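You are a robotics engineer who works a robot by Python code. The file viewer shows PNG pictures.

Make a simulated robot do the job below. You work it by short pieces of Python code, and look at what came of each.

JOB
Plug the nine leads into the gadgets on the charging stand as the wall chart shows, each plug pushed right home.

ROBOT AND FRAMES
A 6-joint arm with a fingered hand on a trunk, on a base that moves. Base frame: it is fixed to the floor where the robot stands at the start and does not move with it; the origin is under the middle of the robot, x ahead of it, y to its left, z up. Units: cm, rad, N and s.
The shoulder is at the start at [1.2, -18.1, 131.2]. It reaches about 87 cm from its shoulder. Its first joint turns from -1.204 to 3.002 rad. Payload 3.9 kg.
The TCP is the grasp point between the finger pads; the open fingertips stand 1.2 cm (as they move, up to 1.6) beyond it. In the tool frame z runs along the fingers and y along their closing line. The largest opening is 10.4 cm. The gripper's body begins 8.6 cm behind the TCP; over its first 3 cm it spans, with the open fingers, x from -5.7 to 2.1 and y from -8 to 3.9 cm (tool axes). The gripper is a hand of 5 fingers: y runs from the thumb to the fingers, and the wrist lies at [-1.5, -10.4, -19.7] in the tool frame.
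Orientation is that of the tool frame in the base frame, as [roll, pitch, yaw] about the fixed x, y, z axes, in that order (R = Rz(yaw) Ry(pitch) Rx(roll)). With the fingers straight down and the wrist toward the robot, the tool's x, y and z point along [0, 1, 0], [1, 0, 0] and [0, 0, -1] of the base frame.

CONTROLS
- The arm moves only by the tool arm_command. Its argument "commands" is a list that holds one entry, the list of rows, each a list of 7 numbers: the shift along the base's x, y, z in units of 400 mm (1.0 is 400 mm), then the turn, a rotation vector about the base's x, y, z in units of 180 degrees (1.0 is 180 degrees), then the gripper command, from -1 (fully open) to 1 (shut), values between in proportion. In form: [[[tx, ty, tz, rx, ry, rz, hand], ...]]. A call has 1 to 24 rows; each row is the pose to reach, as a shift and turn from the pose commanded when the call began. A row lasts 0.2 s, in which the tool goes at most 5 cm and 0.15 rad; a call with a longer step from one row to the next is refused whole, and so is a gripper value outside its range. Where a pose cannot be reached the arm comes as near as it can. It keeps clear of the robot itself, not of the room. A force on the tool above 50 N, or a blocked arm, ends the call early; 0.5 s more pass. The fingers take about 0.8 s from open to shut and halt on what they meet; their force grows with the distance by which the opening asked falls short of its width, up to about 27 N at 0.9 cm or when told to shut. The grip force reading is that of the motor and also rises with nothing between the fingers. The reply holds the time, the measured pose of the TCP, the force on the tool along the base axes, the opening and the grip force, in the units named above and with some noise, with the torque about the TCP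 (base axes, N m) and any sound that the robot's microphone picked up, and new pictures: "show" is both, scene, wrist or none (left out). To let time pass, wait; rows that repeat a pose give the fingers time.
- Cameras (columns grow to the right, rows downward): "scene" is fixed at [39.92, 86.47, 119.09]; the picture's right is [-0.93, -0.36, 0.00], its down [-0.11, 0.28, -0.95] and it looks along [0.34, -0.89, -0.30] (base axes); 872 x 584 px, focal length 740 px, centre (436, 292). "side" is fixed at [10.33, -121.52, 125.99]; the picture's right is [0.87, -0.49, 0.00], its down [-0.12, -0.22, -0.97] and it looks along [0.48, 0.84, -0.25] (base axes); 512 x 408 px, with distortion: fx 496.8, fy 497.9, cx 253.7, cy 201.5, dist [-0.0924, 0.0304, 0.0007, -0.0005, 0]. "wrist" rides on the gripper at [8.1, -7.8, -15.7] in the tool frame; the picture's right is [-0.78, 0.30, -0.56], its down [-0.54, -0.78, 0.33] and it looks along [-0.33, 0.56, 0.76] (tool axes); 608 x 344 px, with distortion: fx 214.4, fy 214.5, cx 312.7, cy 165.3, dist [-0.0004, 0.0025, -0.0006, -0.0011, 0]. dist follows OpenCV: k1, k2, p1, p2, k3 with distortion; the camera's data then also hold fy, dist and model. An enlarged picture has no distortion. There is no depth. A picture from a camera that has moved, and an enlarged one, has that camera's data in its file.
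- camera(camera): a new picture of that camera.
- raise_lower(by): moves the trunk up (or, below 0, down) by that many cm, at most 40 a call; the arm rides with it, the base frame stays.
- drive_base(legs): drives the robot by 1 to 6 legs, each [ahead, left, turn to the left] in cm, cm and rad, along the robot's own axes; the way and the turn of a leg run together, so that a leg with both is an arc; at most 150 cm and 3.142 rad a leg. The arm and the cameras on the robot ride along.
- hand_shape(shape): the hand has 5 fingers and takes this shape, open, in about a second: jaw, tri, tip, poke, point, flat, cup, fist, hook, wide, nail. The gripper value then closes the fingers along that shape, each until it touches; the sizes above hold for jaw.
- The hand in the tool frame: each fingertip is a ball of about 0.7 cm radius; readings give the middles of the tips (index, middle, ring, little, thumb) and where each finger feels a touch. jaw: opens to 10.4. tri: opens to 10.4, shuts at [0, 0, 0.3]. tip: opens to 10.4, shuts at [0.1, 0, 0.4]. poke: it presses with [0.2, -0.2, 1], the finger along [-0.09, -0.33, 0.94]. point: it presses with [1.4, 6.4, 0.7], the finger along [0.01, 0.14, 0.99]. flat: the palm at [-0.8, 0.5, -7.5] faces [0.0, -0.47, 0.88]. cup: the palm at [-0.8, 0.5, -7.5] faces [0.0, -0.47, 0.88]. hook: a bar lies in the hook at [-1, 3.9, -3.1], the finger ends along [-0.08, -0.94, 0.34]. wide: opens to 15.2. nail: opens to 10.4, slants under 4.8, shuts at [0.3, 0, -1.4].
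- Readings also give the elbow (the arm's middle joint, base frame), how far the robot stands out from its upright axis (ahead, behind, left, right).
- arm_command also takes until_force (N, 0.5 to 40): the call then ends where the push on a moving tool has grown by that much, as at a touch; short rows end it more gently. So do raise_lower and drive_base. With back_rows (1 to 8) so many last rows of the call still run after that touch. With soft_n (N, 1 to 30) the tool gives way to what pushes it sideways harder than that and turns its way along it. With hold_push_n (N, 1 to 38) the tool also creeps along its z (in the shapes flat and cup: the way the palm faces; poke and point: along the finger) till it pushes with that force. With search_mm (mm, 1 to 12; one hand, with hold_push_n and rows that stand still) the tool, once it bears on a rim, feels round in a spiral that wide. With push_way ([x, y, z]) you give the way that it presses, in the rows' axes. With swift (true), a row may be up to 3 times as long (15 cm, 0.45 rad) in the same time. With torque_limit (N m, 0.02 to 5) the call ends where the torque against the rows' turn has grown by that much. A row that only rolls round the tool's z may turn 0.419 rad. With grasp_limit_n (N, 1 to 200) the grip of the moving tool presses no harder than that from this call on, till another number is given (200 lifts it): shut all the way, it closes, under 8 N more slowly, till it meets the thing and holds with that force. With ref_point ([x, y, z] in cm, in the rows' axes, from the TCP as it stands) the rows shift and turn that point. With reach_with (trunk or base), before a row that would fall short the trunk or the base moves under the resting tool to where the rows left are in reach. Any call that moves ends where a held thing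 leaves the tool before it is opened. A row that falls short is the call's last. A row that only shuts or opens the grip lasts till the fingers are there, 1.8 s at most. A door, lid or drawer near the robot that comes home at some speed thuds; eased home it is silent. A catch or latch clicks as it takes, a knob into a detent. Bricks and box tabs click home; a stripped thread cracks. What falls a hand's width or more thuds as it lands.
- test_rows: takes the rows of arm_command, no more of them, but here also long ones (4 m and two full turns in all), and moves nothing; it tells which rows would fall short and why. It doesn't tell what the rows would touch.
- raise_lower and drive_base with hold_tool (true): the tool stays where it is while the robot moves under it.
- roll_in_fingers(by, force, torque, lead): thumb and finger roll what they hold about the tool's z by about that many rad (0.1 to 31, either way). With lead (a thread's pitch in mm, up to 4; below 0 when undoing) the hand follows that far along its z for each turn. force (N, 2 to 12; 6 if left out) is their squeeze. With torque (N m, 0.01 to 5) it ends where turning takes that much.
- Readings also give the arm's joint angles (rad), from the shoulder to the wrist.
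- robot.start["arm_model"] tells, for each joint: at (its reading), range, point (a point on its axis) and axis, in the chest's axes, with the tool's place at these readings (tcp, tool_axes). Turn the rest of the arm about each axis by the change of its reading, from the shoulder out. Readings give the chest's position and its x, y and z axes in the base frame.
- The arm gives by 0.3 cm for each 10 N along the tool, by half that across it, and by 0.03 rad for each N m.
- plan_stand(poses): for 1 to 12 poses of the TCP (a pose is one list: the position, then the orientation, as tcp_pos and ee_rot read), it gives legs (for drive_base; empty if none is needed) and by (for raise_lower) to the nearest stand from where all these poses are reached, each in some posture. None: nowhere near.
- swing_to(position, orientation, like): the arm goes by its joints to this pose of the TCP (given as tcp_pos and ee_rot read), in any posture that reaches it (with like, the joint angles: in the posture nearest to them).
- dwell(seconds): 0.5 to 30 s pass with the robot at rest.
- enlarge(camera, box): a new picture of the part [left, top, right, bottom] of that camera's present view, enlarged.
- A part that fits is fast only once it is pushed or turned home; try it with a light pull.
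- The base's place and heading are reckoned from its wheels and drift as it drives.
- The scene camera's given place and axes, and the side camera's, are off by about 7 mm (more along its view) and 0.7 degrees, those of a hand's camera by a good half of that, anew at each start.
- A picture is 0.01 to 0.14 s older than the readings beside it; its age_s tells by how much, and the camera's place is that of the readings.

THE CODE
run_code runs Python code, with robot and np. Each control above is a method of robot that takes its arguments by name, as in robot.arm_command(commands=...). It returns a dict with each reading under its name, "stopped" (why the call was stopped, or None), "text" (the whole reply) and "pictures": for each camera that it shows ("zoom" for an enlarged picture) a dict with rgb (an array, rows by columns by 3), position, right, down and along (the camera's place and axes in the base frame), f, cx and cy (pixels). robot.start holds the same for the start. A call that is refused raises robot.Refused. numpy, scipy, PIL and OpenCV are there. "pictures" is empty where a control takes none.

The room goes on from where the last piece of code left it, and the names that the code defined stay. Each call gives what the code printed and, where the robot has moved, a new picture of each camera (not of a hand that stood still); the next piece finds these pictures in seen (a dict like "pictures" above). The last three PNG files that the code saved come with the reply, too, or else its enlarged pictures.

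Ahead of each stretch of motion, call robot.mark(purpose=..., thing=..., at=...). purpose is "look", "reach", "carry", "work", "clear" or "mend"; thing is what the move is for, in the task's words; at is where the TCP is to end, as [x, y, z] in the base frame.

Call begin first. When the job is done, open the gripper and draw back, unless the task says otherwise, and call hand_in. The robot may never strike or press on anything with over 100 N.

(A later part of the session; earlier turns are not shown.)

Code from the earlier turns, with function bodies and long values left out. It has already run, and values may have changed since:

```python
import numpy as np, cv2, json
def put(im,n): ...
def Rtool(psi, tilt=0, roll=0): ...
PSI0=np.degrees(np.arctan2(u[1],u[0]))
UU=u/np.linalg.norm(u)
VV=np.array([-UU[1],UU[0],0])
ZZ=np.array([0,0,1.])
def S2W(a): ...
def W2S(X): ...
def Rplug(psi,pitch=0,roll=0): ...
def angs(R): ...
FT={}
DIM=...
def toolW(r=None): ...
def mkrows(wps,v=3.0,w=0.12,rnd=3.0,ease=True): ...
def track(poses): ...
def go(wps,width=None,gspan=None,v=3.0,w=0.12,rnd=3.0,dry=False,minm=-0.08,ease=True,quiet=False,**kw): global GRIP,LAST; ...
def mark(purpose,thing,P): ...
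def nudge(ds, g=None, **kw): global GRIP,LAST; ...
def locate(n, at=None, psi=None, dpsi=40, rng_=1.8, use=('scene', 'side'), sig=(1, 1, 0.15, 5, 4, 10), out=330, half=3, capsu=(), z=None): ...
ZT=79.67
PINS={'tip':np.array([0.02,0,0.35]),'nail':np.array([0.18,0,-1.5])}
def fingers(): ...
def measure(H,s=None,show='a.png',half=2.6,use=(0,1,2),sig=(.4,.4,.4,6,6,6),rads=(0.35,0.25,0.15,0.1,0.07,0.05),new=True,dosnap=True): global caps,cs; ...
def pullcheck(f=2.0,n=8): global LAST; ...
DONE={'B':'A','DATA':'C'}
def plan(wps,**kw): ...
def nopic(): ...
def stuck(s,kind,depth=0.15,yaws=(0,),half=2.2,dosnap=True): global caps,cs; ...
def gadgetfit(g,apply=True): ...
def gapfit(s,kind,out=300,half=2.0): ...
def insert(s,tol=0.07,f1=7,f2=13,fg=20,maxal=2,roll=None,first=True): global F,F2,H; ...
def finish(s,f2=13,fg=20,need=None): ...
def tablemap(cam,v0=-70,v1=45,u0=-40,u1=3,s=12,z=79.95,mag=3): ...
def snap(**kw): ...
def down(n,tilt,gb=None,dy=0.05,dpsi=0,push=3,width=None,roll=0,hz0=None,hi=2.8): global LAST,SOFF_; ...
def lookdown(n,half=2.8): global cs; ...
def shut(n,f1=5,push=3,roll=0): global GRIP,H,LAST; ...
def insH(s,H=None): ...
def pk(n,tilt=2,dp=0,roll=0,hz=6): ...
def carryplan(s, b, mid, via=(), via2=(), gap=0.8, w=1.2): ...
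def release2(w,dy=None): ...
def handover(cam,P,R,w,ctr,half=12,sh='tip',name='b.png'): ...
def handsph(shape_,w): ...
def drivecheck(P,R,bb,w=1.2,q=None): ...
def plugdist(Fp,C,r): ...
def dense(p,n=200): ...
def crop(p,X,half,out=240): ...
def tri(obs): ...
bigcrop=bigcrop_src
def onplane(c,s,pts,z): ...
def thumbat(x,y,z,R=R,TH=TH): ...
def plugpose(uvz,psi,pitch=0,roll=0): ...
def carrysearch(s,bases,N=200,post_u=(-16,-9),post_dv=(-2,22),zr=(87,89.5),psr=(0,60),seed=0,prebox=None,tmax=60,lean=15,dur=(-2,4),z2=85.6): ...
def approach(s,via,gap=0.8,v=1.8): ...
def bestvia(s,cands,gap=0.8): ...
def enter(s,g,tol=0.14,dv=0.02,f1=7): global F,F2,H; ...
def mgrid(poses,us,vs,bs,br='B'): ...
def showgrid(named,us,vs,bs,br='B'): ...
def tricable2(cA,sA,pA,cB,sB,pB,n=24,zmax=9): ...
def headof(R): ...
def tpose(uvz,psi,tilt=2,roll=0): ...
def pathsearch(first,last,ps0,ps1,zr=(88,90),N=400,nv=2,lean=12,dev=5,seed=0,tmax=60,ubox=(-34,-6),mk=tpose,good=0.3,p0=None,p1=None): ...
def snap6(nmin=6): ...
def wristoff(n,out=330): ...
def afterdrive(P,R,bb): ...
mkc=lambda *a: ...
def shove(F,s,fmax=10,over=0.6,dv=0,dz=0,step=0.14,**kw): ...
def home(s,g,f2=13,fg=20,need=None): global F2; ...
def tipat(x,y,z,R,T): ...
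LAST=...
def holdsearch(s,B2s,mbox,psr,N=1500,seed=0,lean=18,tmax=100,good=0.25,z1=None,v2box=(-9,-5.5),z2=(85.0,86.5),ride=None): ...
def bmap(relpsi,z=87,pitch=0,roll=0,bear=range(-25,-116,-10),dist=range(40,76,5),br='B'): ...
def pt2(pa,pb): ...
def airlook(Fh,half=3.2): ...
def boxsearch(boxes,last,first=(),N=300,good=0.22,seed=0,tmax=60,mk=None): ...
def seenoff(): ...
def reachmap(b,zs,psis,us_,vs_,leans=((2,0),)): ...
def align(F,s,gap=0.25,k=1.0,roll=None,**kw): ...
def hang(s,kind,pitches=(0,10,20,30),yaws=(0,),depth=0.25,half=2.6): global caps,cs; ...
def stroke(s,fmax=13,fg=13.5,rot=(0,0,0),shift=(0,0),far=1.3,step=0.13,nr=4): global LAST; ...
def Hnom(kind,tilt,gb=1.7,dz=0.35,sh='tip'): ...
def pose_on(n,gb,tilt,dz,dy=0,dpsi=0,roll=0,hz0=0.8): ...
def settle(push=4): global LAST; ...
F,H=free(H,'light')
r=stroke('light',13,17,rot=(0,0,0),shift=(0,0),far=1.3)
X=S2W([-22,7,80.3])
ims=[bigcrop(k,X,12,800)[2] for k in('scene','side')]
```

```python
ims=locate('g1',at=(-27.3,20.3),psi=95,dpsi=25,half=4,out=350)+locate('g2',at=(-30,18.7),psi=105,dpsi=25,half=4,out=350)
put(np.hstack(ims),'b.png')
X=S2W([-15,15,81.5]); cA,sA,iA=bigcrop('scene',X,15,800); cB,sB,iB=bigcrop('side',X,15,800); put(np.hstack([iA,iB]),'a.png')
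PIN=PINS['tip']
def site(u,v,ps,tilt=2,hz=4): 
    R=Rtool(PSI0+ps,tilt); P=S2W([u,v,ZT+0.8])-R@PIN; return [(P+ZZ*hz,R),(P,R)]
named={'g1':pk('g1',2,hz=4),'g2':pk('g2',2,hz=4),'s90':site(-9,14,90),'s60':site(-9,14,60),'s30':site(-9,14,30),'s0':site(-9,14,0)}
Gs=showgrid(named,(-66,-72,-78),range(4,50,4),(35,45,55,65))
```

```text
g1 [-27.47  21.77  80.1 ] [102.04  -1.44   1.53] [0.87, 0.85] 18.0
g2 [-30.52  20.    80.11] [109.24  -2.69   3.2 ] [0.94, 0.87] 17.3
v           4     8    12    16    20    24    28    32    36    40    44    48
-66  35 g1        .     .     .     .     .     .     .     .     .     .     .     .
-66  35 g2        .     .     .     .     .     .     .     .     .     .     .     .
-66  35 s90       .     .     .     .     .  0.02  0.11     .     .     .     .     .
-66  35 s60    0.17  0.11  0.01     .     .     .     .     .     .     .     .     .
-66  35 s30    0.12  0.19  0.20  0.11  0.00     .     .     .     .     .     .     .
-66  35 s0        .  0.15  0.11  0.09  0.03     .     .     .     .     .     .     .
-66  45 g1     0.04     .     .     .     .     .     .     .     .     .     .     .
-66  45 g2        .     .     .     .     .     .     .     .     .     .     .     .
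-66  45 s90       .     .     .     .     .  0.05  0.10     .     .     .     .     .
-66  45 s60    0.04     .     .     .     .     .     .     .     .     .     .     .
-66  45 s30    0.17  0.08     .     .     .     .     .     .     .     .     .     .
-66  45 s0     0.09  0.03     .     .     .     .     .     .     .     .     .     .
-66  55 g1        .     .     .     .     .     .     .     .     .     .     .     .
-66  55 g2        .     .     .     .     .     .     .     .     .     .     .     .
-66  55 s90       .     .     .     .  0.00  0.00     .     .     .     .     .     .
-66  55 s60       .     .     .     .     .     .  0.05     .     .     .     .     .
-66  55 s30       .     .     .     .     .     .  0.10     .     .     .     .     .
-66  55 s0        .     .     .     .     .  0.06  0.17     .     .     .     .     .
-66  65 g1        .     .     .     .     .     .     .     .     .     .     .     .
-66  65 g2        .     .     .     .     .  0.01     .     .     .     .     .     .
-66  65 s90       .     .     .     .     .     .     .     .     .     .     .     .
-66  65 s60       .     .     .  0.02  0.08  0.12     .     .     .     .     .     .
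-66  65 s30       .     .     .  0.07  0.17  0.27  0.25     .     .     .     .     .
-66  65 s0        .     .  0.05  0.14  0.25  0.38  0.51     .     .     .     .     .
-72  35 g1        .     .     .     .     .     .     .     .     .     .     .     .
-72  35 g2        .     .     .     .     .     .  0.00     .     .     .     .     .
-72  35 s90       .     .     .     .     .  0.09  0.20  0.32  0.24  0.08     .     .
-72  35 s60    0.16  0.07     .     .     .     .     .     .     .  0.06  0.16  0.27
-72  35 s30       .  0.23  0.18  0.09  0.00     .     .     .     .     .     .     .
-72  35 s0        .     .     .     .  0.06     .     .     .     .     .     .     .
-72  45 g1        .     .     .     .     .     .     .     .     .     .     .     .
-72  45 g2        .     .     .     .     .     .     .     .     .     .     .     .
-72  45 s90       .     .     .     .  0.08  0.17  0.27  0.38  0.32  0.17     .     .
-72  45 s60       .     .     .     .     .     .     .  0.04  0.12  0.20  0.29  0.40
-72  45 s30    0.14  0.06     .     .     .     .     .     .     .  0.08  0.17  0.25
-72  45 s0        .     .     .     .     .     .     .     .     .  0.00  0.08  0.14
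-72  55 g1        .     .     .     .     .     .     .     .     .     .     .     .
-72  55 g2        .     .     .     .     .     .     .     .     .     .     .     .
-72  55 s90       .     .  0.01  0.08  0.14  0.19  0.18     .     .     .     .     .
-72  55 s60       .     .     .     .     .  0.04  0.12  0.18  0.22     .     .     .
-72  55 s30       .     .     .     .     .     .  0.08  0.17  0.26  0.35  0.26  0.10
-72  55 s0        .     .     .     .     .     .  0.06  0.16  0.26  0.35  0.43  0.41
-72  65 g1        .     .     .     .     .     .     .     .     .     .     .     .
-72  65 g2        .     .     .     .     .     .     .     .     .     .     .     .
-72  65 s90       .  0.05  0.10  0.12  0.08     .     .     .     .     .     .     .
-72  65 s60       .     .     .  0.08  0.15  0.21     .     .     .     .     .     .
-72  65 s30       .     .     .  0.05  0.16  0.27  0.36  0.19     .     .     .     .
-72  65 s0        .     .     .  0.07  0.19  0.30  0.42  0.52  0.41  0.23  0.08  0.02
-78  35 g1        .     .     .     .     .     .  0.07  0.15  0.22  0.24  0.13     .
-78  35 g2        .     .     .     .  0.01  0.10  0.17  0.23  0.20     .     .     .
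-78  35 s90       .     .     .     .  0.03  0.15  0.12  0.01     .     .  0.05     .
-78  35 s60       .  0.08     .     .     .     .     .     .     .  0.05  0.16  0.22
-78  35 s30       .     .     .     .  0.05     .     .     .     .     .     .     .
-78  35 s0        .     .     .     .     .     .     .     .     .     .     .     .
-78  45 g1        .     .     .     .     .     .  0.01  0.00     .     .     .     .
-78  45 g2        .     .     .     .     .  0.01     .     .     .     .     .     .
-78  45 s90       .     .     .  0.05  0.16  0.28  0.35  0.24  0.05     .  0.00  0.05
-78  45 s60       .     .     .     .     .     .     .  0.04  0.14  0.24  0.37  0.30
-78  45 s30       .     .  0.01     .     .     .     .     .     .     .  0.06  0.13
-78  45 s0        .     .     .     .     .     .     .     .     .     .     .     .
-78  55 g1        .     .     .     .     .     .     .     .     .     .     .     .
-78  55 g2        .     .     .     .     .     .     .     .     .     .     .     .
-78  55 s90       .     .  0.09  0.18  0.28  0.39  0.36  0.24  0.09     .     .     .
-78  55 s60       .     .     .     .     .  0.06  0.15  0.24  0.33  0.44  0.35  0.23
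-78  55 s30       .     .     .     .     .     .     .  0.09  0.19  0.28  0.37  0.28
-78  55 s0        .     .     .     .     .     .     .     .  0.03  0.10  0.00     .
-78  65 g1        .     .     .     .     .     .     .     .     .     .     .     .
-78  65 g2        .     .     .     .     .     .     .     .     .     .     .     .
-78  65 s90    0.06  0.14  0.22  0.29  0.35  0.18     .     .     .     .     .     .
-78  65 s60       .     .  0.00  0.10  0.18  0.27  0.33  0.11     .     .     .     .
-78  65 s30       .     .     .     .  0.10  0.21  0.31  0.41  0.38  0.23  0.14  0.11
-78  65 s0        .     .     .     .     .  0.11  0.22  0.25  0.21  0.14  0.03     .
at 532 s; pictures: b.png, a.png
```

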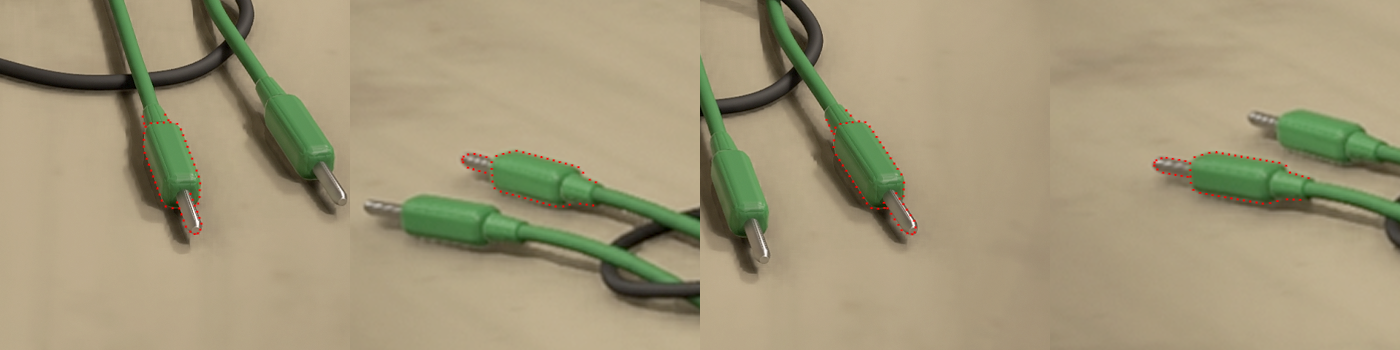

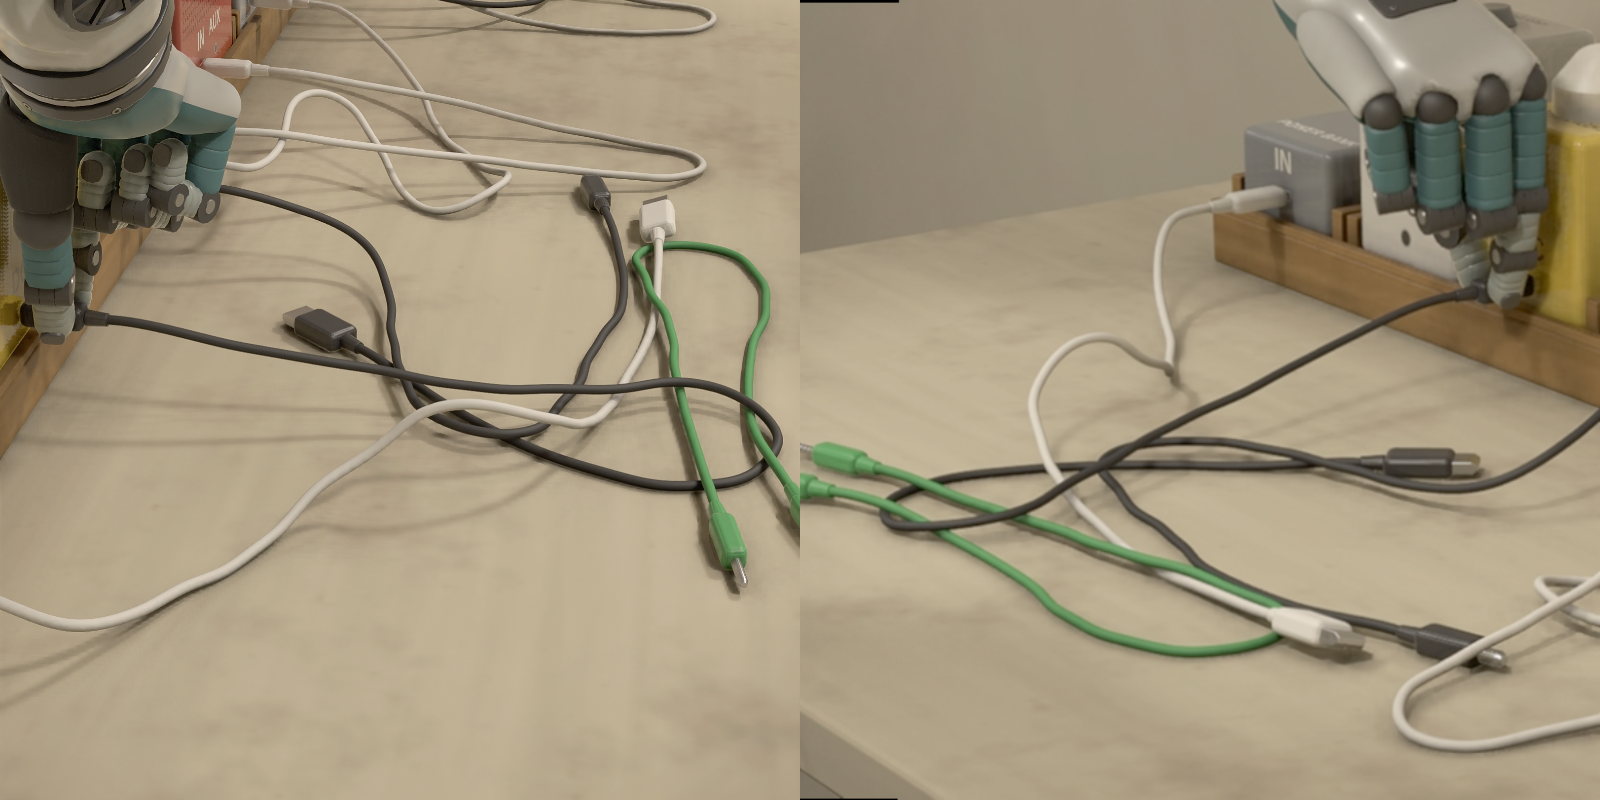

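```python
pA=[(105,320),(200,338),(300,358),(400,374),(500,388),(590,388),(680,381),(740,395),(778,430)]
pB=[(x-800,y) for x,y in [(1460,293),(1400,313),(1300,362),(1200,412),(1120,460),(1060,495),(1000,519),(930,526),(890,522)]]
K2=np.array([W2S(x) for x in tricable2(cA,np.array(sA),pA,cB,np.array(sB),pB,n=14)]); print((K2-[0,0,ZT]).round(1))
pA=[(150,607),(220,572),(280,530),(320,487),(380,443),(430,408),(480,400),(530,412),(580,424),(610,400),(640,352)]
pB=[(x-800,y) for x,y in [(1160,290),(1168,350),(1172,372),(1140,350),(1100,337),(1060,350),(1033,400),(1045,455),(1075,505),(1120,548),(1180,582)]]
W1=np.array([W2S(x) for x in tricable2(cA,np.array(sA),pA,cB,np.array(sB),pB,n=14)]); print((W1-[0,0,ZT]).round(1))
def pkr(n,tilt=2,hz=4,gb=1.25):
    F_=FT[n]; ps=angs(F_['R'])[0]; t0=F_['t'].copy(); t0[2]=ZT+0.8; R=Rtool(ps-180,tilt); P=t0-Rplug(ps)[:,0]*gb-R@PIN; return [(P+ZZ*hz,R),(P,R)]
named={'g1':pkr('g1'),'g2':pkr('g2'),'-120':site(-9,15,-120,hz=7),'-150':site(-9,15,-150,hz=7),'-170':site(-9,15,-170,hz=7),'re20':site(-9,15,20,hz=5)}
Gs=showgrid(named,(-63,-67),range(-8,28,4),(50,60,69,77)); nopic()
```

```text
[[ -3.5  14.7   4. ]
 [ -5.6  14.7   3.8]
 [ -7.6  14.5   3.5]
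 [ -9.6  14.3   3.1]
 [-11.6  14.    2.7]
 [-13.5  13.7   2.3]
 [-15.5  13.4   2. ]
 [-17.5  12.9   1.6]
 [-19.5  12.2   1.3]
 [-21.5  11.3   1.1]
 [-23.5  10.3   1. ]
 [-25.5   9.6   0.9]
 [-27.5  10.    0.7]
 [-29.   12.2   0.5]]
[[ -8.9  28.8   0.9]
 [ -9.8  26.8   0.5]
 [-10.7  24.7   0.1]
 [-11.7  23.1   0.3]
 [-12.5  21.7   0.9]
 [-13.4  20.3   1.4]
 [-14.8  20.4   2.7]
 [-15.9  19.4   3.3]
 [-17.3  18.7   3.9]
 [-18.9  18.3   3.8]
 [-20.4  17.5   3. ]
 [-21.9  15.2   1.7]
 [-23.   13.4   2.2]
 [-23.7  11.6   2.9]]
v          -8    -4     0     4     8    12    16    20    24
-63  50 g1        .  0.01     .     .     .     .     .     .     .
-63  50 g2        .     .     .     .     .     .     .     .     .
-63  50 -120      .     .     .     .  0.02  0.12  0.18  0.20     .
-63  50 -150      .  0.04  0.19  0.29  0.35  0.39  0.41  0.41     .
-63  50 -170   0.23  0.36  0.45  0.51  0.56  0.58  0.59  0.58     .
-63  50 re20      .  0.12  0.07  0.04     .     .     .     .     .
-63  60 g1     0.07  0.01     .     .  0.01  0.06  0.13  0.23     .
-63  60 g2        .     .     .     .     .  0.01  0.09  0.20     .
-63  60 -120      .     .     .  0.13  0.22  0.28  0.31  0.32     .
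-63  60 -150   0.12  0.26  0.36  0.43  0.48  0.50  0.51  0.33     .
-63  60 -170   0.41  0.50  0.57  0.62  0.66  0.57  0.16     .     .
-63  60 re20   0.08  0.02     .     .     .     .     .  0.02     .
-63  69 g1     0.09  0.07  0.08  0.12  0.18  0.27  0.38  0.49     .
-63  69 g2     0.01  0.00  0.02  0.06  0.13  0.23  0.35  0.46     .
-63  69 -120      .  0.02  0.17  0.27  0.33  0.37  0.39  0.11     .
-63  69 -150   0.29  0.39  0.47  0.53  0.43     .     .     .     .
-63  69 -170   0.52  0.60  0.66  0.43     .     .     .     .     .
-63  69 re20      .     .     .     .     .  0.07  0.19  0.29     .
-63  77 g1     0.15  0.17  0.22  0.30  0.40  0.50  0.50  0.26     .
-63  77 g2     0.08  0.11  0.17  0.25  0.35  0.46  0.47  0.25     .
-63  77 -120      .  0.16  0.27  0.35  0.32     .     .     .     .
-63  77 -150   0.39  0.48  0.40     .     .     .     .     .     .
-63  77 -170   0.60  0.44     .     .     .     .     .     .     .
-63  77 re20      .     .     .  0.10  0.21  0.33  0.42     .     .
-67  50 g1        .     .     .     .     .     .     .     .  0.04
-67  50 g2        .     .     .     .     .     .     .     .  0.02
-67  50 -120      .     .     .     .     .     .     .     .     .
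-67  50 -150      .     .     .     .  0.01  0.07  0.10  0.10  0.06
-67  50 -170      .  0.03  0.17  0.26  0.32  0.35  0.35  0.34  0.31
-67  50 re20      .     .  0.15  0.07     .     .     .     .     .
-67  60 g1        .  0.04  0.01     .  0.01  0.05  0.11  0.20  0.31
-67  60 g2     0.01     .     .     .     .  0.01  0.09  0.19  0.31
-67  60 -120      .     .     .     .     .     .     .     .     .
-67  60 -150      .     .  0.04  0.14  0.20  0.24  0.25  0.23  0.19
-67  60 -170   0.13  0.25  0.34  0.40  0.44  0.46  0.47  0.27     .
-67  60 re20      .  0.00     .     .     .     .     .  0.02  0.13
-67  69 g1     0.11  0.08  0.08  0.11  0.17  0.25  0.36  0.46  0.45
-67  69 g2     0.02  0.01  0.03  0.07  0.13  0.23  0.34  0.45  0.38
-67  69 -120      .     .     .     .     .  0.04  0.06  0.06  0.01
-67  69 -150      .  0.09  0.20  0.27  0.32  0.34  0.17     .     .
-67  69 -170   0.29  0.38  0.45  0.50  0.30     .     .     .     .
-67  69 re20      .     .     .     .     .  0.07  0.19  0.30  0.40
-67  77 g1     0.15  0.16  0.21  0.28  0.38  0.47  0.52  0.27     .
-67  77 g2     0.09  0.11  0.17  0.25  0.36  0.46  0.47  0.23     .
-67  77 -120      .     .     .  0.00  0.08  0.13  0.14  0.04     .
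-67  77 -150   0.10  0.22  0.30  0.32     .     .     .     .     .
-67  77 -170   0.39  0.47  0.22     .     .     .     .     .     .
-67  77 re20      .     .     .  0.09  0.22  0.33  0.45     .     .
at 532 s; pictures: z.png
```

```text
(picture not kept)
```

```python
for b in[(-66.2,7.7,77),(-64,6,73),(-64,8,72)]:
    print(b)
    f=lambda p:'%5.2f'%max(0,mgrid(p,(b[0],),(b[1],),(b[2],),'B').get(b,0))
    for tilt in(-6,0,6):
        print(' tilt',tilt,'g1',f(pkr('g1',tilt,6.5)),'g2',f(pkr('g2',tilt,6.5)),'| site',' | '.join(str((u,v))+' '+' '.join(f(site(u,v,ps,tilt,5)) for ps in(-120,-135,-150,-165)) for u,v in((-8,15),(-11,15),(-9,18))))
    print(' regrip',' | '.join(str((u,v))+' '+' '.join(f(site(u,v,ps,2,5)) for ps in(15,30,45,60)) for u,v in((-8,15),(-11,15),(-9,18))))
nopic()
```

```text
(-66.2, 7.7, 77)
 tilt -6 g1  0.52 g2  0.49 | site (-8, 15)  0.24  0.37  0.00  0.00 | (-11, 15)  0.42  0.11  0.00  0.00 | (-9, 18)  0.28  0.44  0.18  0.00
 tilt 0 g1  0.42 g2  0.39 | site (-8, 15)  0.11  0.27  0.31  0.00 | (-11, 15)  0.36  0.37  0.00  0.00 | (-9, 18)  0.16  0.31  0.41  0.06
 tilt 6 g1  0.30 g2  0.27 | site (-8, 15)  0.00  0.09  0.27  0.26 | (-11, 15)  0.24  0.35  0.34  0.00 | (-9, 18)  0.00  0.15  0.32  0.36
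 regrip (-8, 15)  0.22  0.18  0.14  0.11 | (-11, 15)  0.19  0.17  0.11  0.07 | (-9, 18)  0.14  0.09  0.06  0.04
(-64, 6, 73)
 tilt -6 g1  0.39 g2  0.34 | site (-8, 15)  0.34  0.49  0.36  0.00 | (-11, 15)  0.53  0.47  0.14  0.00 | (-9, 18)  0.37  0.51  0.55  0.31
 tilt 0 g1  0.26 g2  0.21 | site (-8, 15)  0.24  0.37  0.52  0.28 | (-11, 15)  0.44  0.55  0.40  0.01 | (-9, 18)  0.26  0.40  0.54  0.49
 tilt 6 g1  0.14 g2  0.09 | site (-8, 15)  0.09  0.23  0.38  0.49 | (-11, 15)  0.34  0.44  0.56  0.33 | (-9, 18)  0.12  0.25  0.41  0.56
 regrip (-8, 15)  0.05  0.00  0.00  0.00 | (-11, 15)  0.04  0.00  0.00  0.00 | (-9, 18)  0.00  0.00  0.00  0.00
(-64, 8, 72)
 tilt -6 g1  0.42 g2  0.37 | site (-8, 15)  0.36  0.50  0.29  0.00 | (-11, 15)  0.54  0.39  0.00  0.00 | (-9, 18)  0.39  0.53  0.48  0.19
 tilt 0 g1  0.28 g2  0.24 | site (-8, 15)  0.25  0.38  0.48  0.20 | (-11, 15)  0.46  0.56  0.32  0.00 | (-9, 18)  0.29  0.41  0.55  0.41
 tilt 6 g1  0.16 g2  0.11 | site (-8, 15)  0.12  0.24  0.39  0.44 | (-11, 15)  0.36  0.45  0.53  0.25 | (-9, 18)  0.15  0.28  0.42  0.57
 regrip (-8, 15)  0.07  0.02  0.00  0.00 | (-11, 15)  0.06  0.01  0.00  0.00 | (-9, 18)  0.00  0.00  0.00  0.00
at 532 s; pictures: z.png
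```

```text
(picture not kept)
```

```python
P,R=toolW(); mark('clear','lead in the night light',P+ZZ*3.5-UU*1.5)
release2(1.75); snap()
P0_,R0_=toolW(); first=[(P0_+ZZ*1.6-UU*0.3,R0_),(P0_+ZZ*3.2-UU*2.0,R0_)]
last=[pose_on('g1',1.25,6,5.5,dpsi=-180,roll=-1),pose_on('g1',1.25,6,2.0,dpsi=-180,roll=-1)]
w=pathsearch(first,last,0,-78,zr=(86,87),N=200,nv=1,lean=10,dev=5,tmax=30,good=0.15)
m,ac,hc=plan(w,w=1.75); assert m>0.05 and ac>1.5
mark('reach','green lead\'s plug, to pass it under the black cord',pose_on('g1',1.25,6,0,dpsi=-180)[0])
go(w,v=2.3,rnd=2.0,quiet=True); assert not LAST['stopped']
snap(); wristoff('g1'); lookdown('g1'); print(LAST['fingertips'][0],LAST['fingertips'][4])
gadgetfit('light'); put(np.hstack(gapfit('light','D',400)),'b.png')
```

```text
tcp [-2.03 14.45 84.29] force u,v,z [-0.22 -0.17  0.5 ] width 1.65 grip 0.2 None []
tips [-0.02, 1.57, 0.42] [-0.02, -1.74, 0.39]
landmarks 7 err mrad [0.26 0.55] base [-66.22   7.68] 77.1 n [-0.01 -0.01  0.07] [-0.09 -0.09 -0.05]
margin 0.11 [([-13.9, 14.2, 86.0], -20.0, -1.0, 10.0)]
   rows 19 margin 0.11 at 2 arm clear 8.3 hand clear (0.49, 26, [0.0, 1.6, 0.4]) at 0 end q [-0.15  0.78  1.32 -1.85  1.72  0.94]
   off target [-0.21  0.16  0.21] [0.15 0.16 0.2 ]
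few landmarks []
  wrist sees g1 off [-0.15 -0.06 -0.  ] -0.1 [0.91]
few landmarks []
   tips along, across, over table [-1.21  1.76  2.89 -1.19 -1.55  2.85]
[-0.02, 1.57, 0.42] [-0.02, -1.74, 0.39]
light shift [-0.15  0.06] deg 0.0 seen [0, 1] res 1.5
light shoulder [0.01 0.09 0.02] [-3.59 -0.27 -0.15] [1.0, 0.97]
at 538 s; pictures: scene, wrist, side, a.png, b.png
```

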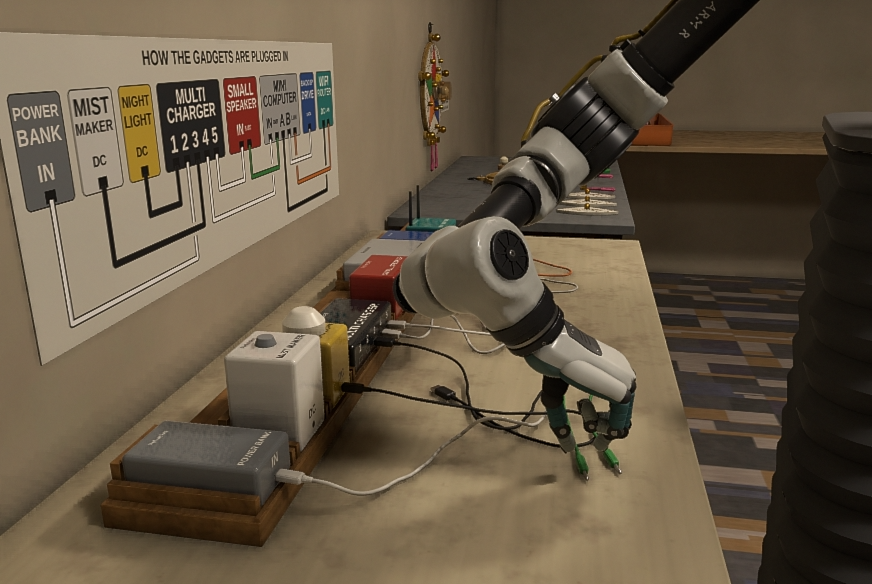

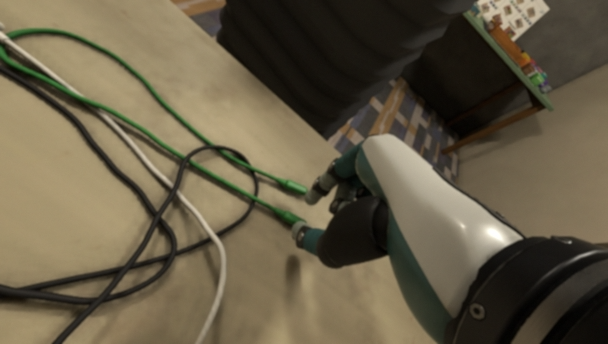

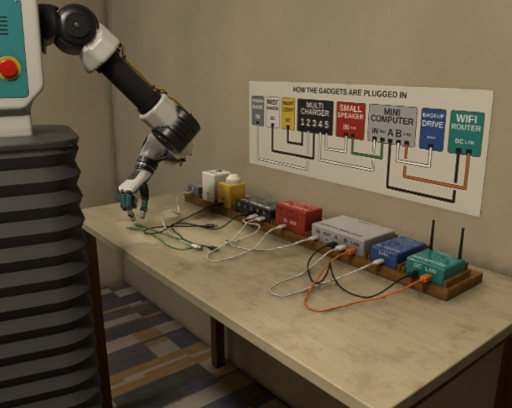

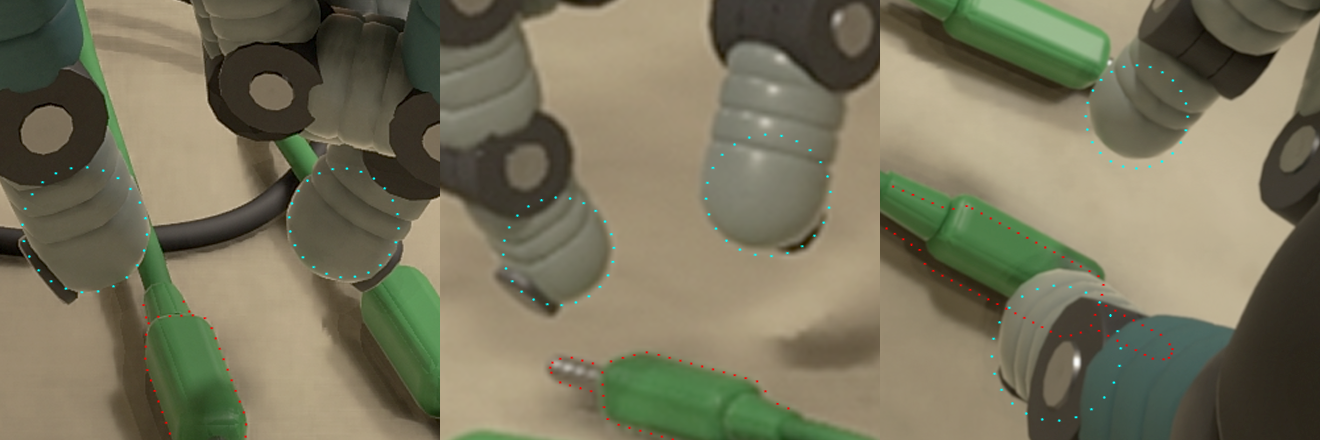

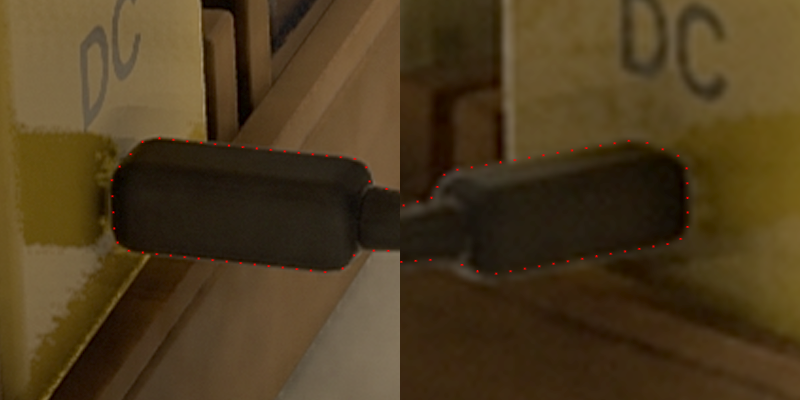

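```python
SOFF_=seenoff()
go([pose_on('g1',1.25,6,0.12,dpsi=-180,roll=-1,dy=0.02)],v=0.8,w=0.06,quiet=True,minm=0)
settle(4); shut('g1',8,3); print(LAST['finger_force'])
mark('carry','green lead\'s plug, under the black cord',S2W([-9,14,80.9]))
nudge([ZZ*0.5,ZZ*1.2,ZZ*2.0],grasp_limit_n=10)
F,H=measure(H); print(LAST['finger_force'],LAST['fingertips'][0],LAST['fingertips'][4])
```

```text
off target [ 0.08 -0.06 -0.02] [ 0.31 -0.27 -0.15]
   press [0.6, -0.1, 3.4] tips over table [0.83 0.81] touch [None, None, None, None, [-0.49, -1.85, 1.08]] width 1.64
   shut: width 0.31 tips [0.14 0.75 0.42] [ 0.01 -1.15  0.23] over table [0.79 0.94] touch [[0.14, 0.24, 0.34], None, None, None, [-0.11, -0.79, 0.53]] in hand [-1.42 -0.16  0.61]
8.4
tcp [-27.21  20.62  82.73] force u,v,z [ 0.68 -0.19 -0.3 ] width 0.2 grip 10.0 None ['touch: [[0.26, 0.31, 0.36], -, -, -, [0.17, -0.54, 0.29]]']
few landmarks []
plug [-27.3   21.51  82.08] yaw,pitch,roll [108.22   0.75   5.05] q [0.72, 0.51, 0.81] | in hand [-1.19  0.07  0.54] moved [ 0.23  0.23 -0.06] [ 3.5  -1.8   6.27]
10.0 [0.33, 0.72, 0.43] [0.07, -1.09, 0.3]
at 543 s; pictures: scene, wrist, side, a.png
```

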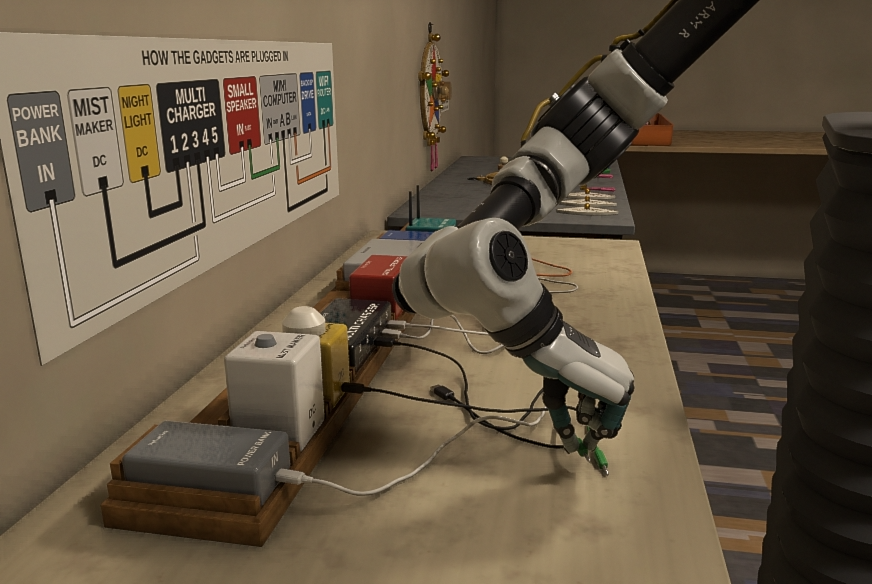

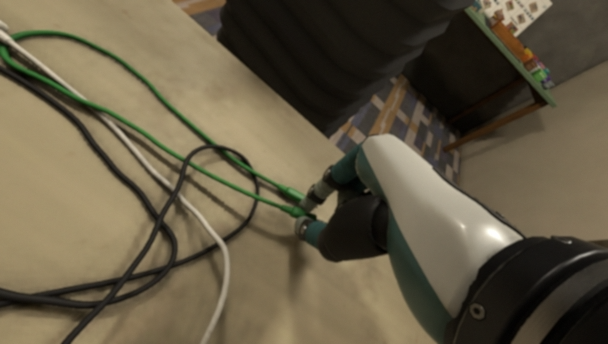

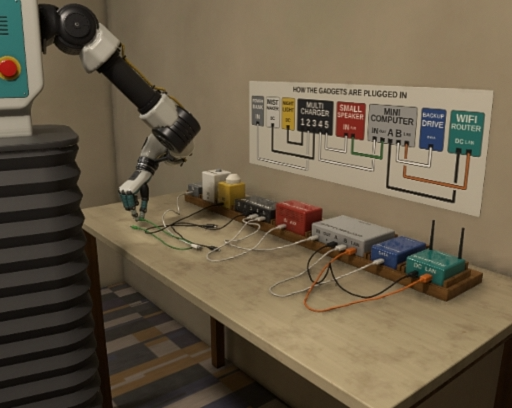

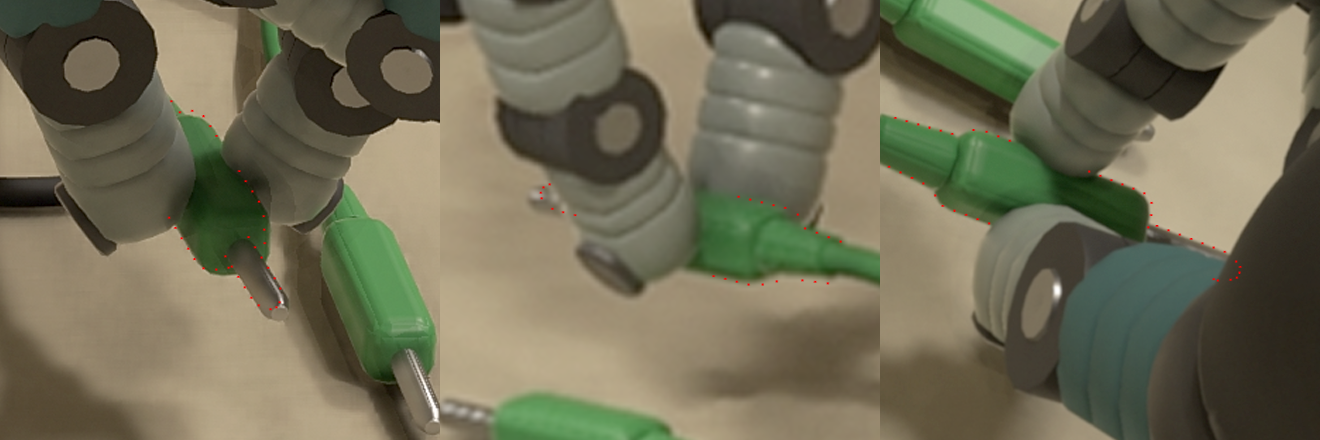

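```python
ro=angs(F['R'])[2]-1
def PP(u,v,z,ps,pt=0,r=0): P,R=plugpose((u,v,z),ps,pt,ro+r); return P-SOFF_,R
w=[PP(-25.5,21.3,85.3,98),PP(-16,20.5,86.2,62),PP(-9,20.3,84.5,32),PP(-7.8,19.3,80.9,22),PP(-7.8,14.4,80.55,20)]
m,ac,hc=plan(w,w=0.6); ms,qs=track(mkrows(w,2.0,0.12,2.0)); print(ms.round(2)); nopic()
```

```text
rows 18 margin 0.29 at 0 arm clear 4.1 hand clear (1.29, 26, [-4.8, 0.6, -4.6]) at 17 end q [-0.62  1.03  0.99 -0.71  0.85  1.33]
[0.29 0.34 0.41 0.49 0.56 0.63 0.7  0.65 0.62 0.6  0.59 0.59 0.61 0.57 0.55 0.57 0.55 0.53]
at 543 s; pictures: z.png
```

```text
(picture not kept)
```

```python
go(w,v=1.6,w=0.11,rnd=1.5,quiet=True); assert not LAST['stopped']
F,H=measure(H,show='b.png'); print(LAST['finger_force'],LAST['ft_force'])
X=S2W([-16,14,81.5]); put(np.hstack([bigcrop(k,X,14,800)[2] for k in('scene','side')]),'a.png')
```

```text
off target [ 0.26 -0.07 -0.08] [ 0.15  0.11 -0.21]
landmarks 5 err mrad [0.13 0.25] base [-66.2    7.72] 77.0 n [-0.02 -0.03  0.09] [ 0.03 -0.   -0.01]
plug [-7.6  14.54 80.55] yaw,pitch,roll [27.32 -1.74  2.02] q [0.91, 0.35, 0.89] | in hand [-1.23  0.26  0.56] moved [-0.04  0.19  0.01] [-2.26  2.12  7.3 ]
10.0 [0.7, 0.3, -0.2]
at 548 s; pictures: scene, wrist, side, b.png, a.png
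```

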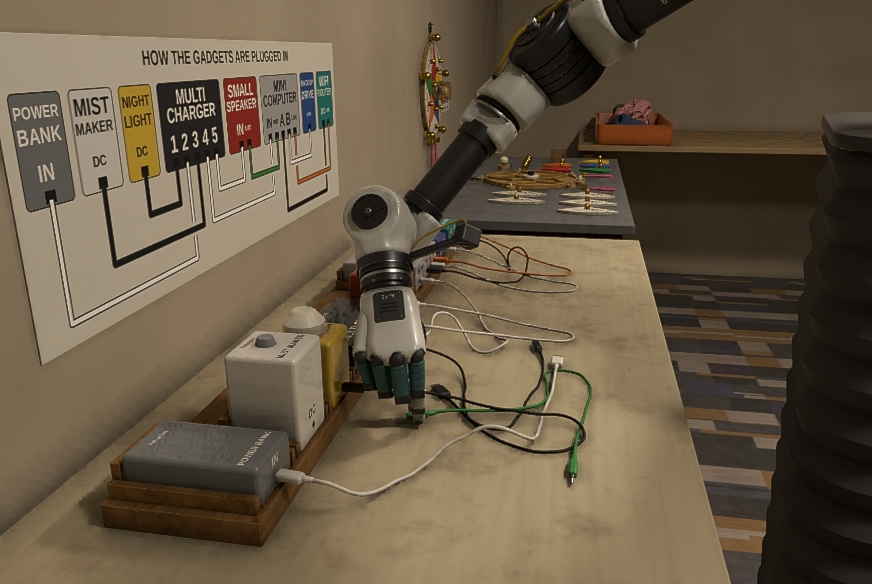

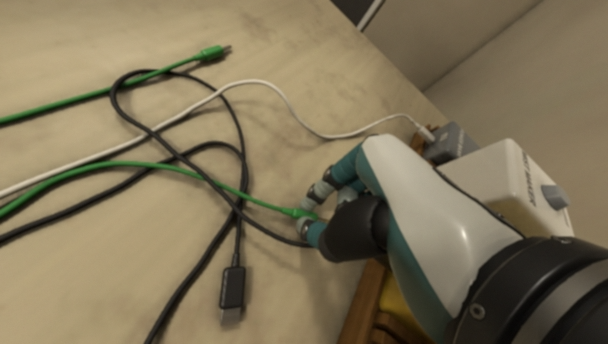

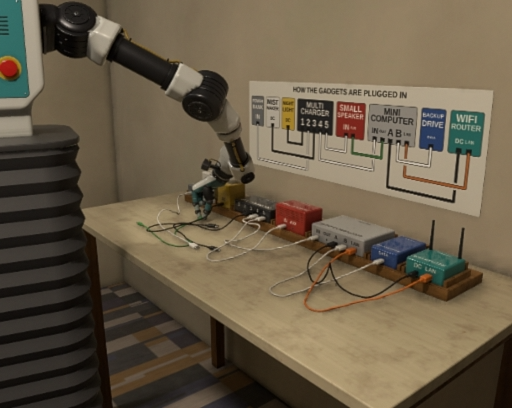

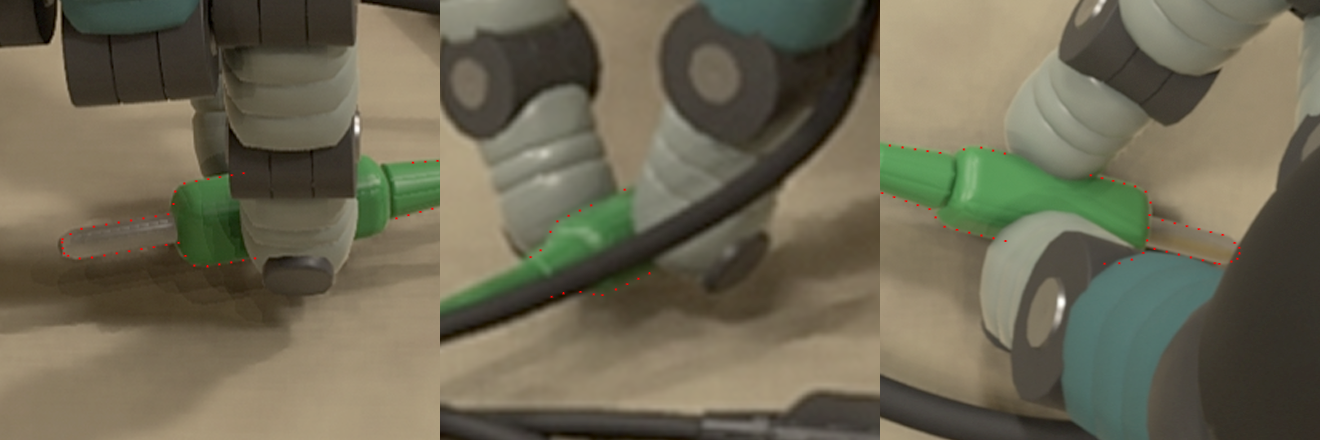

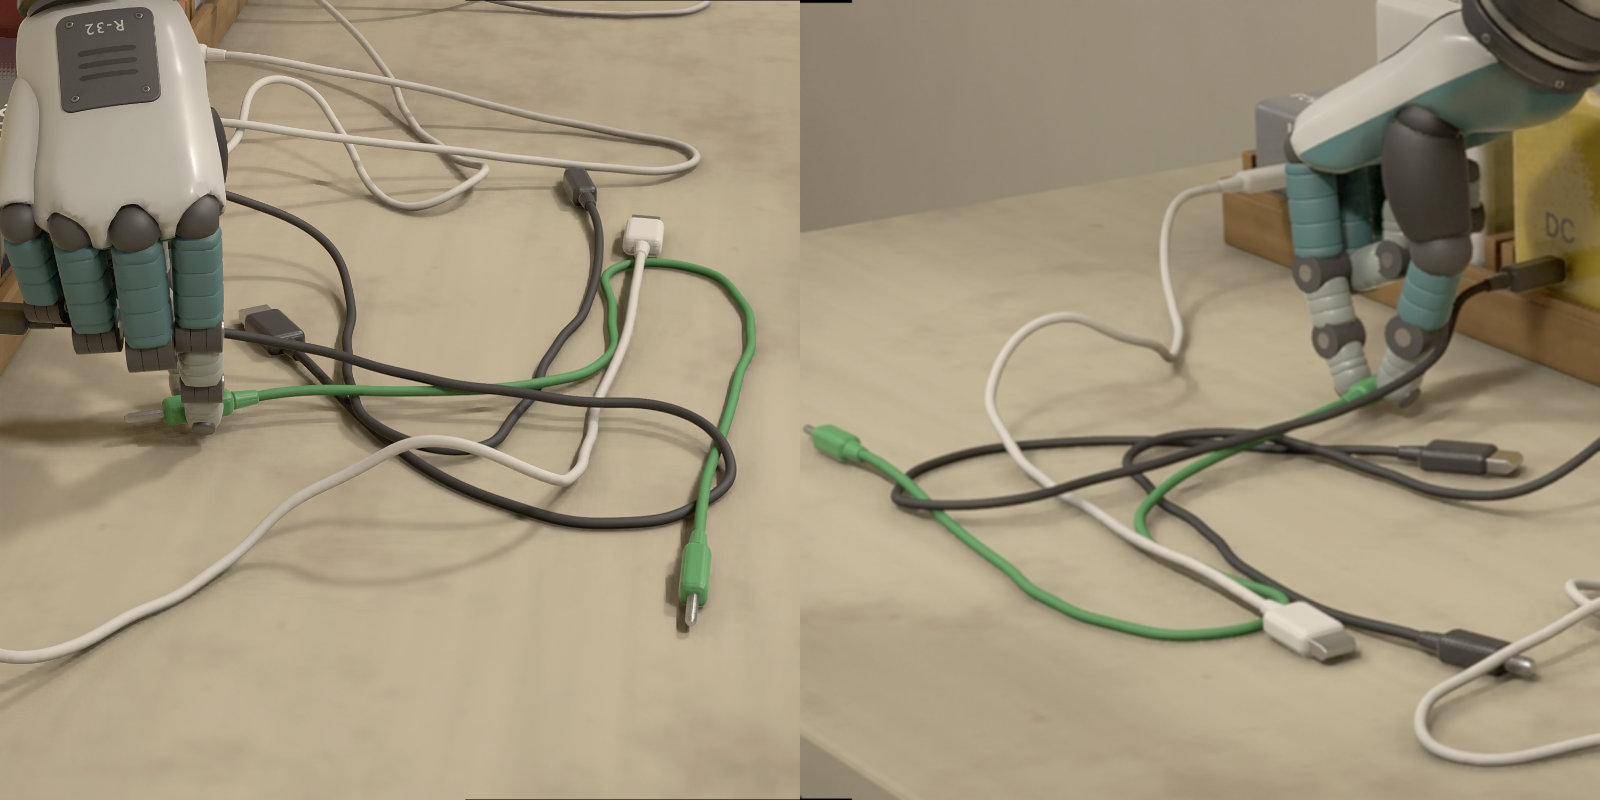

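```python
nudge([-ZZ*0.2,-ZZ*0.35,-ZZ*0.42],until_force=2)
mark('clear','green lead\'s plug under the black cord',toolW()[0]+ZZ*6)
release2(1.9); snap()
P0_,R0_=toolW()
ims=locate('g2',at=(-27,20),psi=92,dpsi=25,half=4,out=350,use=('scene','side'))
put(np.hstack(ims),'b.png')
X=S2W([-12,12,81.5]); put(np.hstack([bigcrop(k,X,9,700)[2] for k in('scene','wrist')]),'a.png')
```

```text
tcp [-8.76 14.1  80.83] force u,v,z [0.07 0.5  0.3 ] width 0.25 grip 10.3 None ['touch: [[0.23, 0.33, 0.41], -, -, -, [0.02, -0.54, 0.26]]']
tcp [-8.72 13.8  80.9 ] force u,v,z [-1.24 -0.24  2.5 ] width 1.89 grip 0.0 None ['touch: [-, -, -, -, [-0.51, -2.12, 1.19]]']
tips [0.0, 1.75, 0.43] [0.0, -1.9, 0.43]
landmarks 5 err mrad [0.07 0.22] base [-66.22   7.72] 76.9 n [-0.06 -0.02  0.04] [ 0.08 -0.09 -0.04]
g2 [-26.22  22.62  80.11] [93.19 -2.34 -3.68] [0.99, 0.72] 17.2
at 550 s; pictures: scene, wrist, side, b.png, a.png
```

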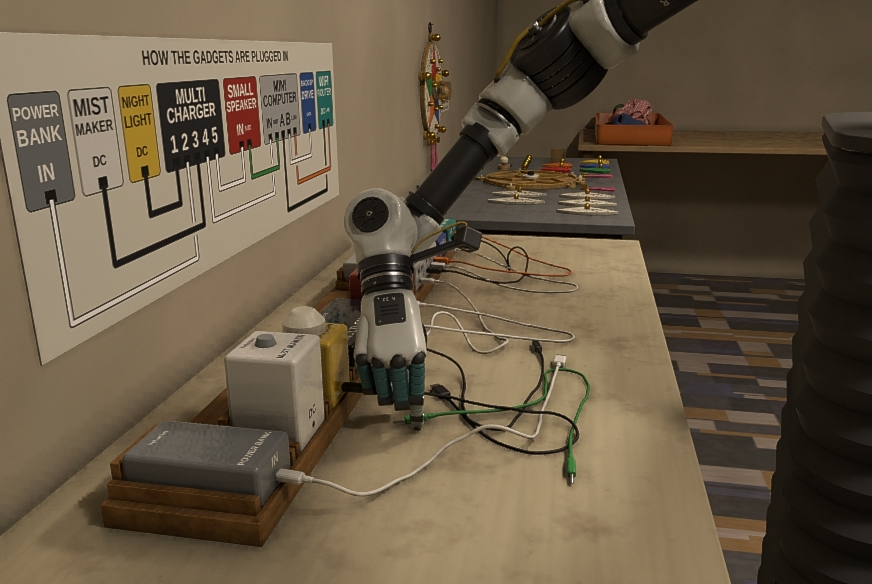

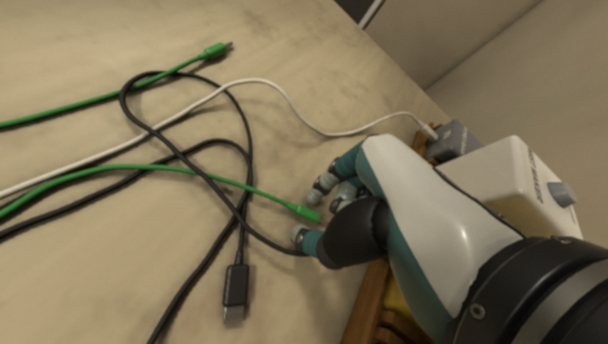

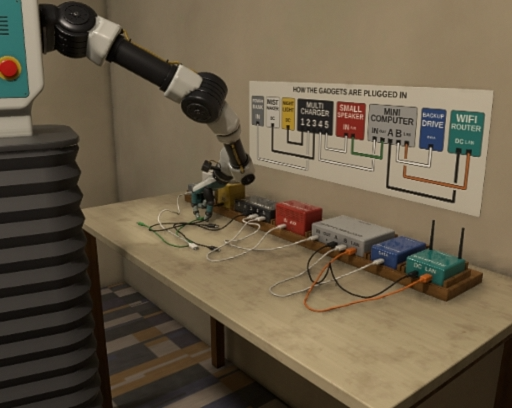

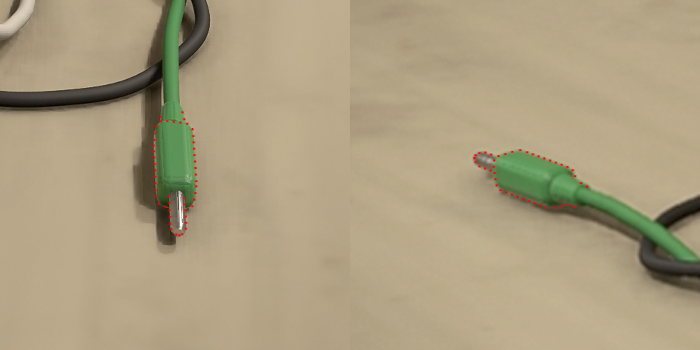

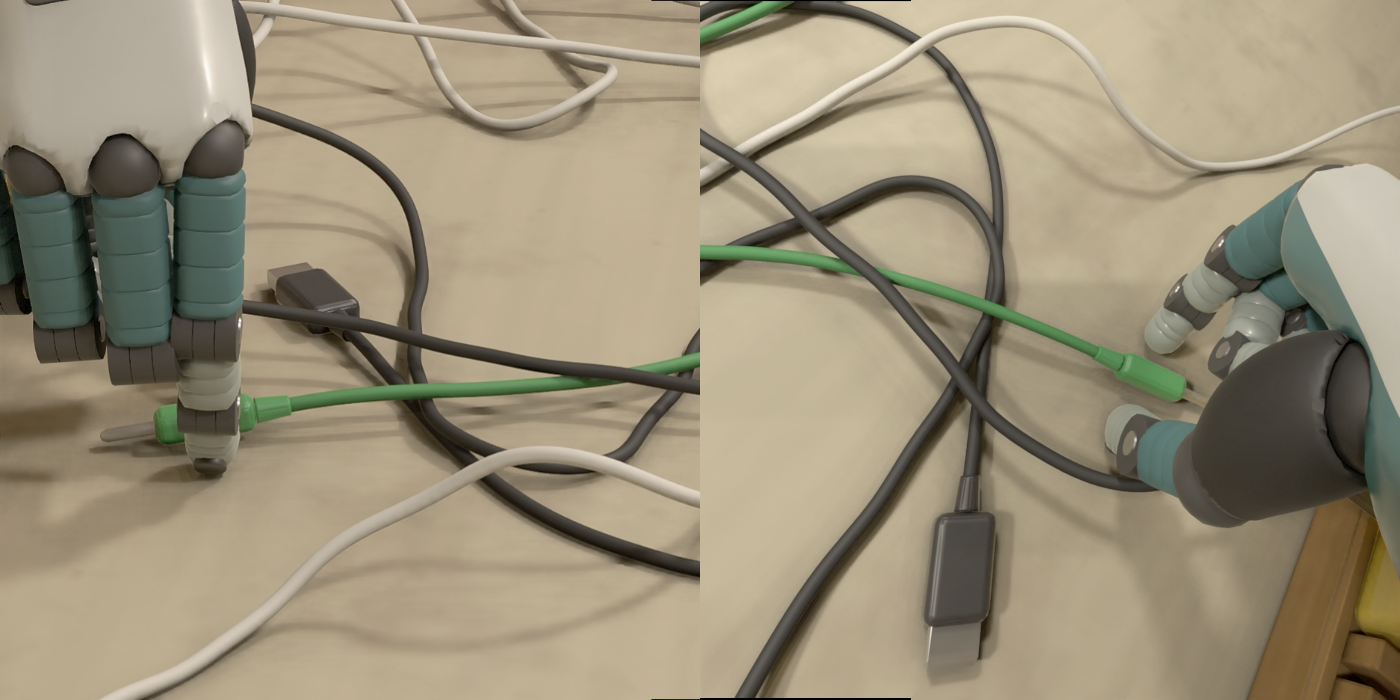

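```python
first=[(P0_+ZZ*1.5,R0_),(P0_+ZZ*5.0+VV*2.0-UU*1.0,R0_)]
last=[pose_on('g2',1.25,6,5.0,dpsi=-180,roll=-1),pose_on('g2',1.25,6,2.0,dpsi=-180,roll=-1)]
w=first+last; m,ac,hc=plan(w,w=1.9); assert m>0.05 and ac>1.5
mark('reach','green lead\'s other plug, to pass it under the black cord',pose_on('g2',1.25,6,0,dpsi=-180)[0])
go(w,v=2.2,rnd=1.5,quiet=True); assert not LAST['stopped']
snap(); ims=locate('g2',dpsi=15,rng_=1.2,use=('scene','side'),capsu=fingers()); wristoff('g2'); lookdown('g2')
ims=locate('g1',at=(-8.5,14.3),psi=20,dpsi=25,half=4,out=350); put(np.hstack(ims),'b.png')
```

```text
rows 18 margin 0.05 at 3 arm clear 5.9 hand clear (1.3, 26, [-4.8, 0.6, -4.6]) at 0 end q [-0.15  0.8   1.28 -1.77  1.65  1.03]
   off target [-0.    0.17  0.06] [0.24 0.33 0.2 ]
few landmarks []
g2 [-26.11  22.82  80.11] [87.98 -2.45  2.77] [0.97, 0.81] 17.5
  wrist sees g2 off [-0.02 -0.18 -0.02] -0.2 [0.9]
few landmarks []
   tips along, across, over table [-1.5   1.74  2.7  -1.16 -1.68  2.84]
g1 [-7.21 14.48 80.06] [23.39 -2.66  6.56] [0.89, 0.37] 13.4
at 554 s; pictures: scene, wrist, side, a.png, b.png
```

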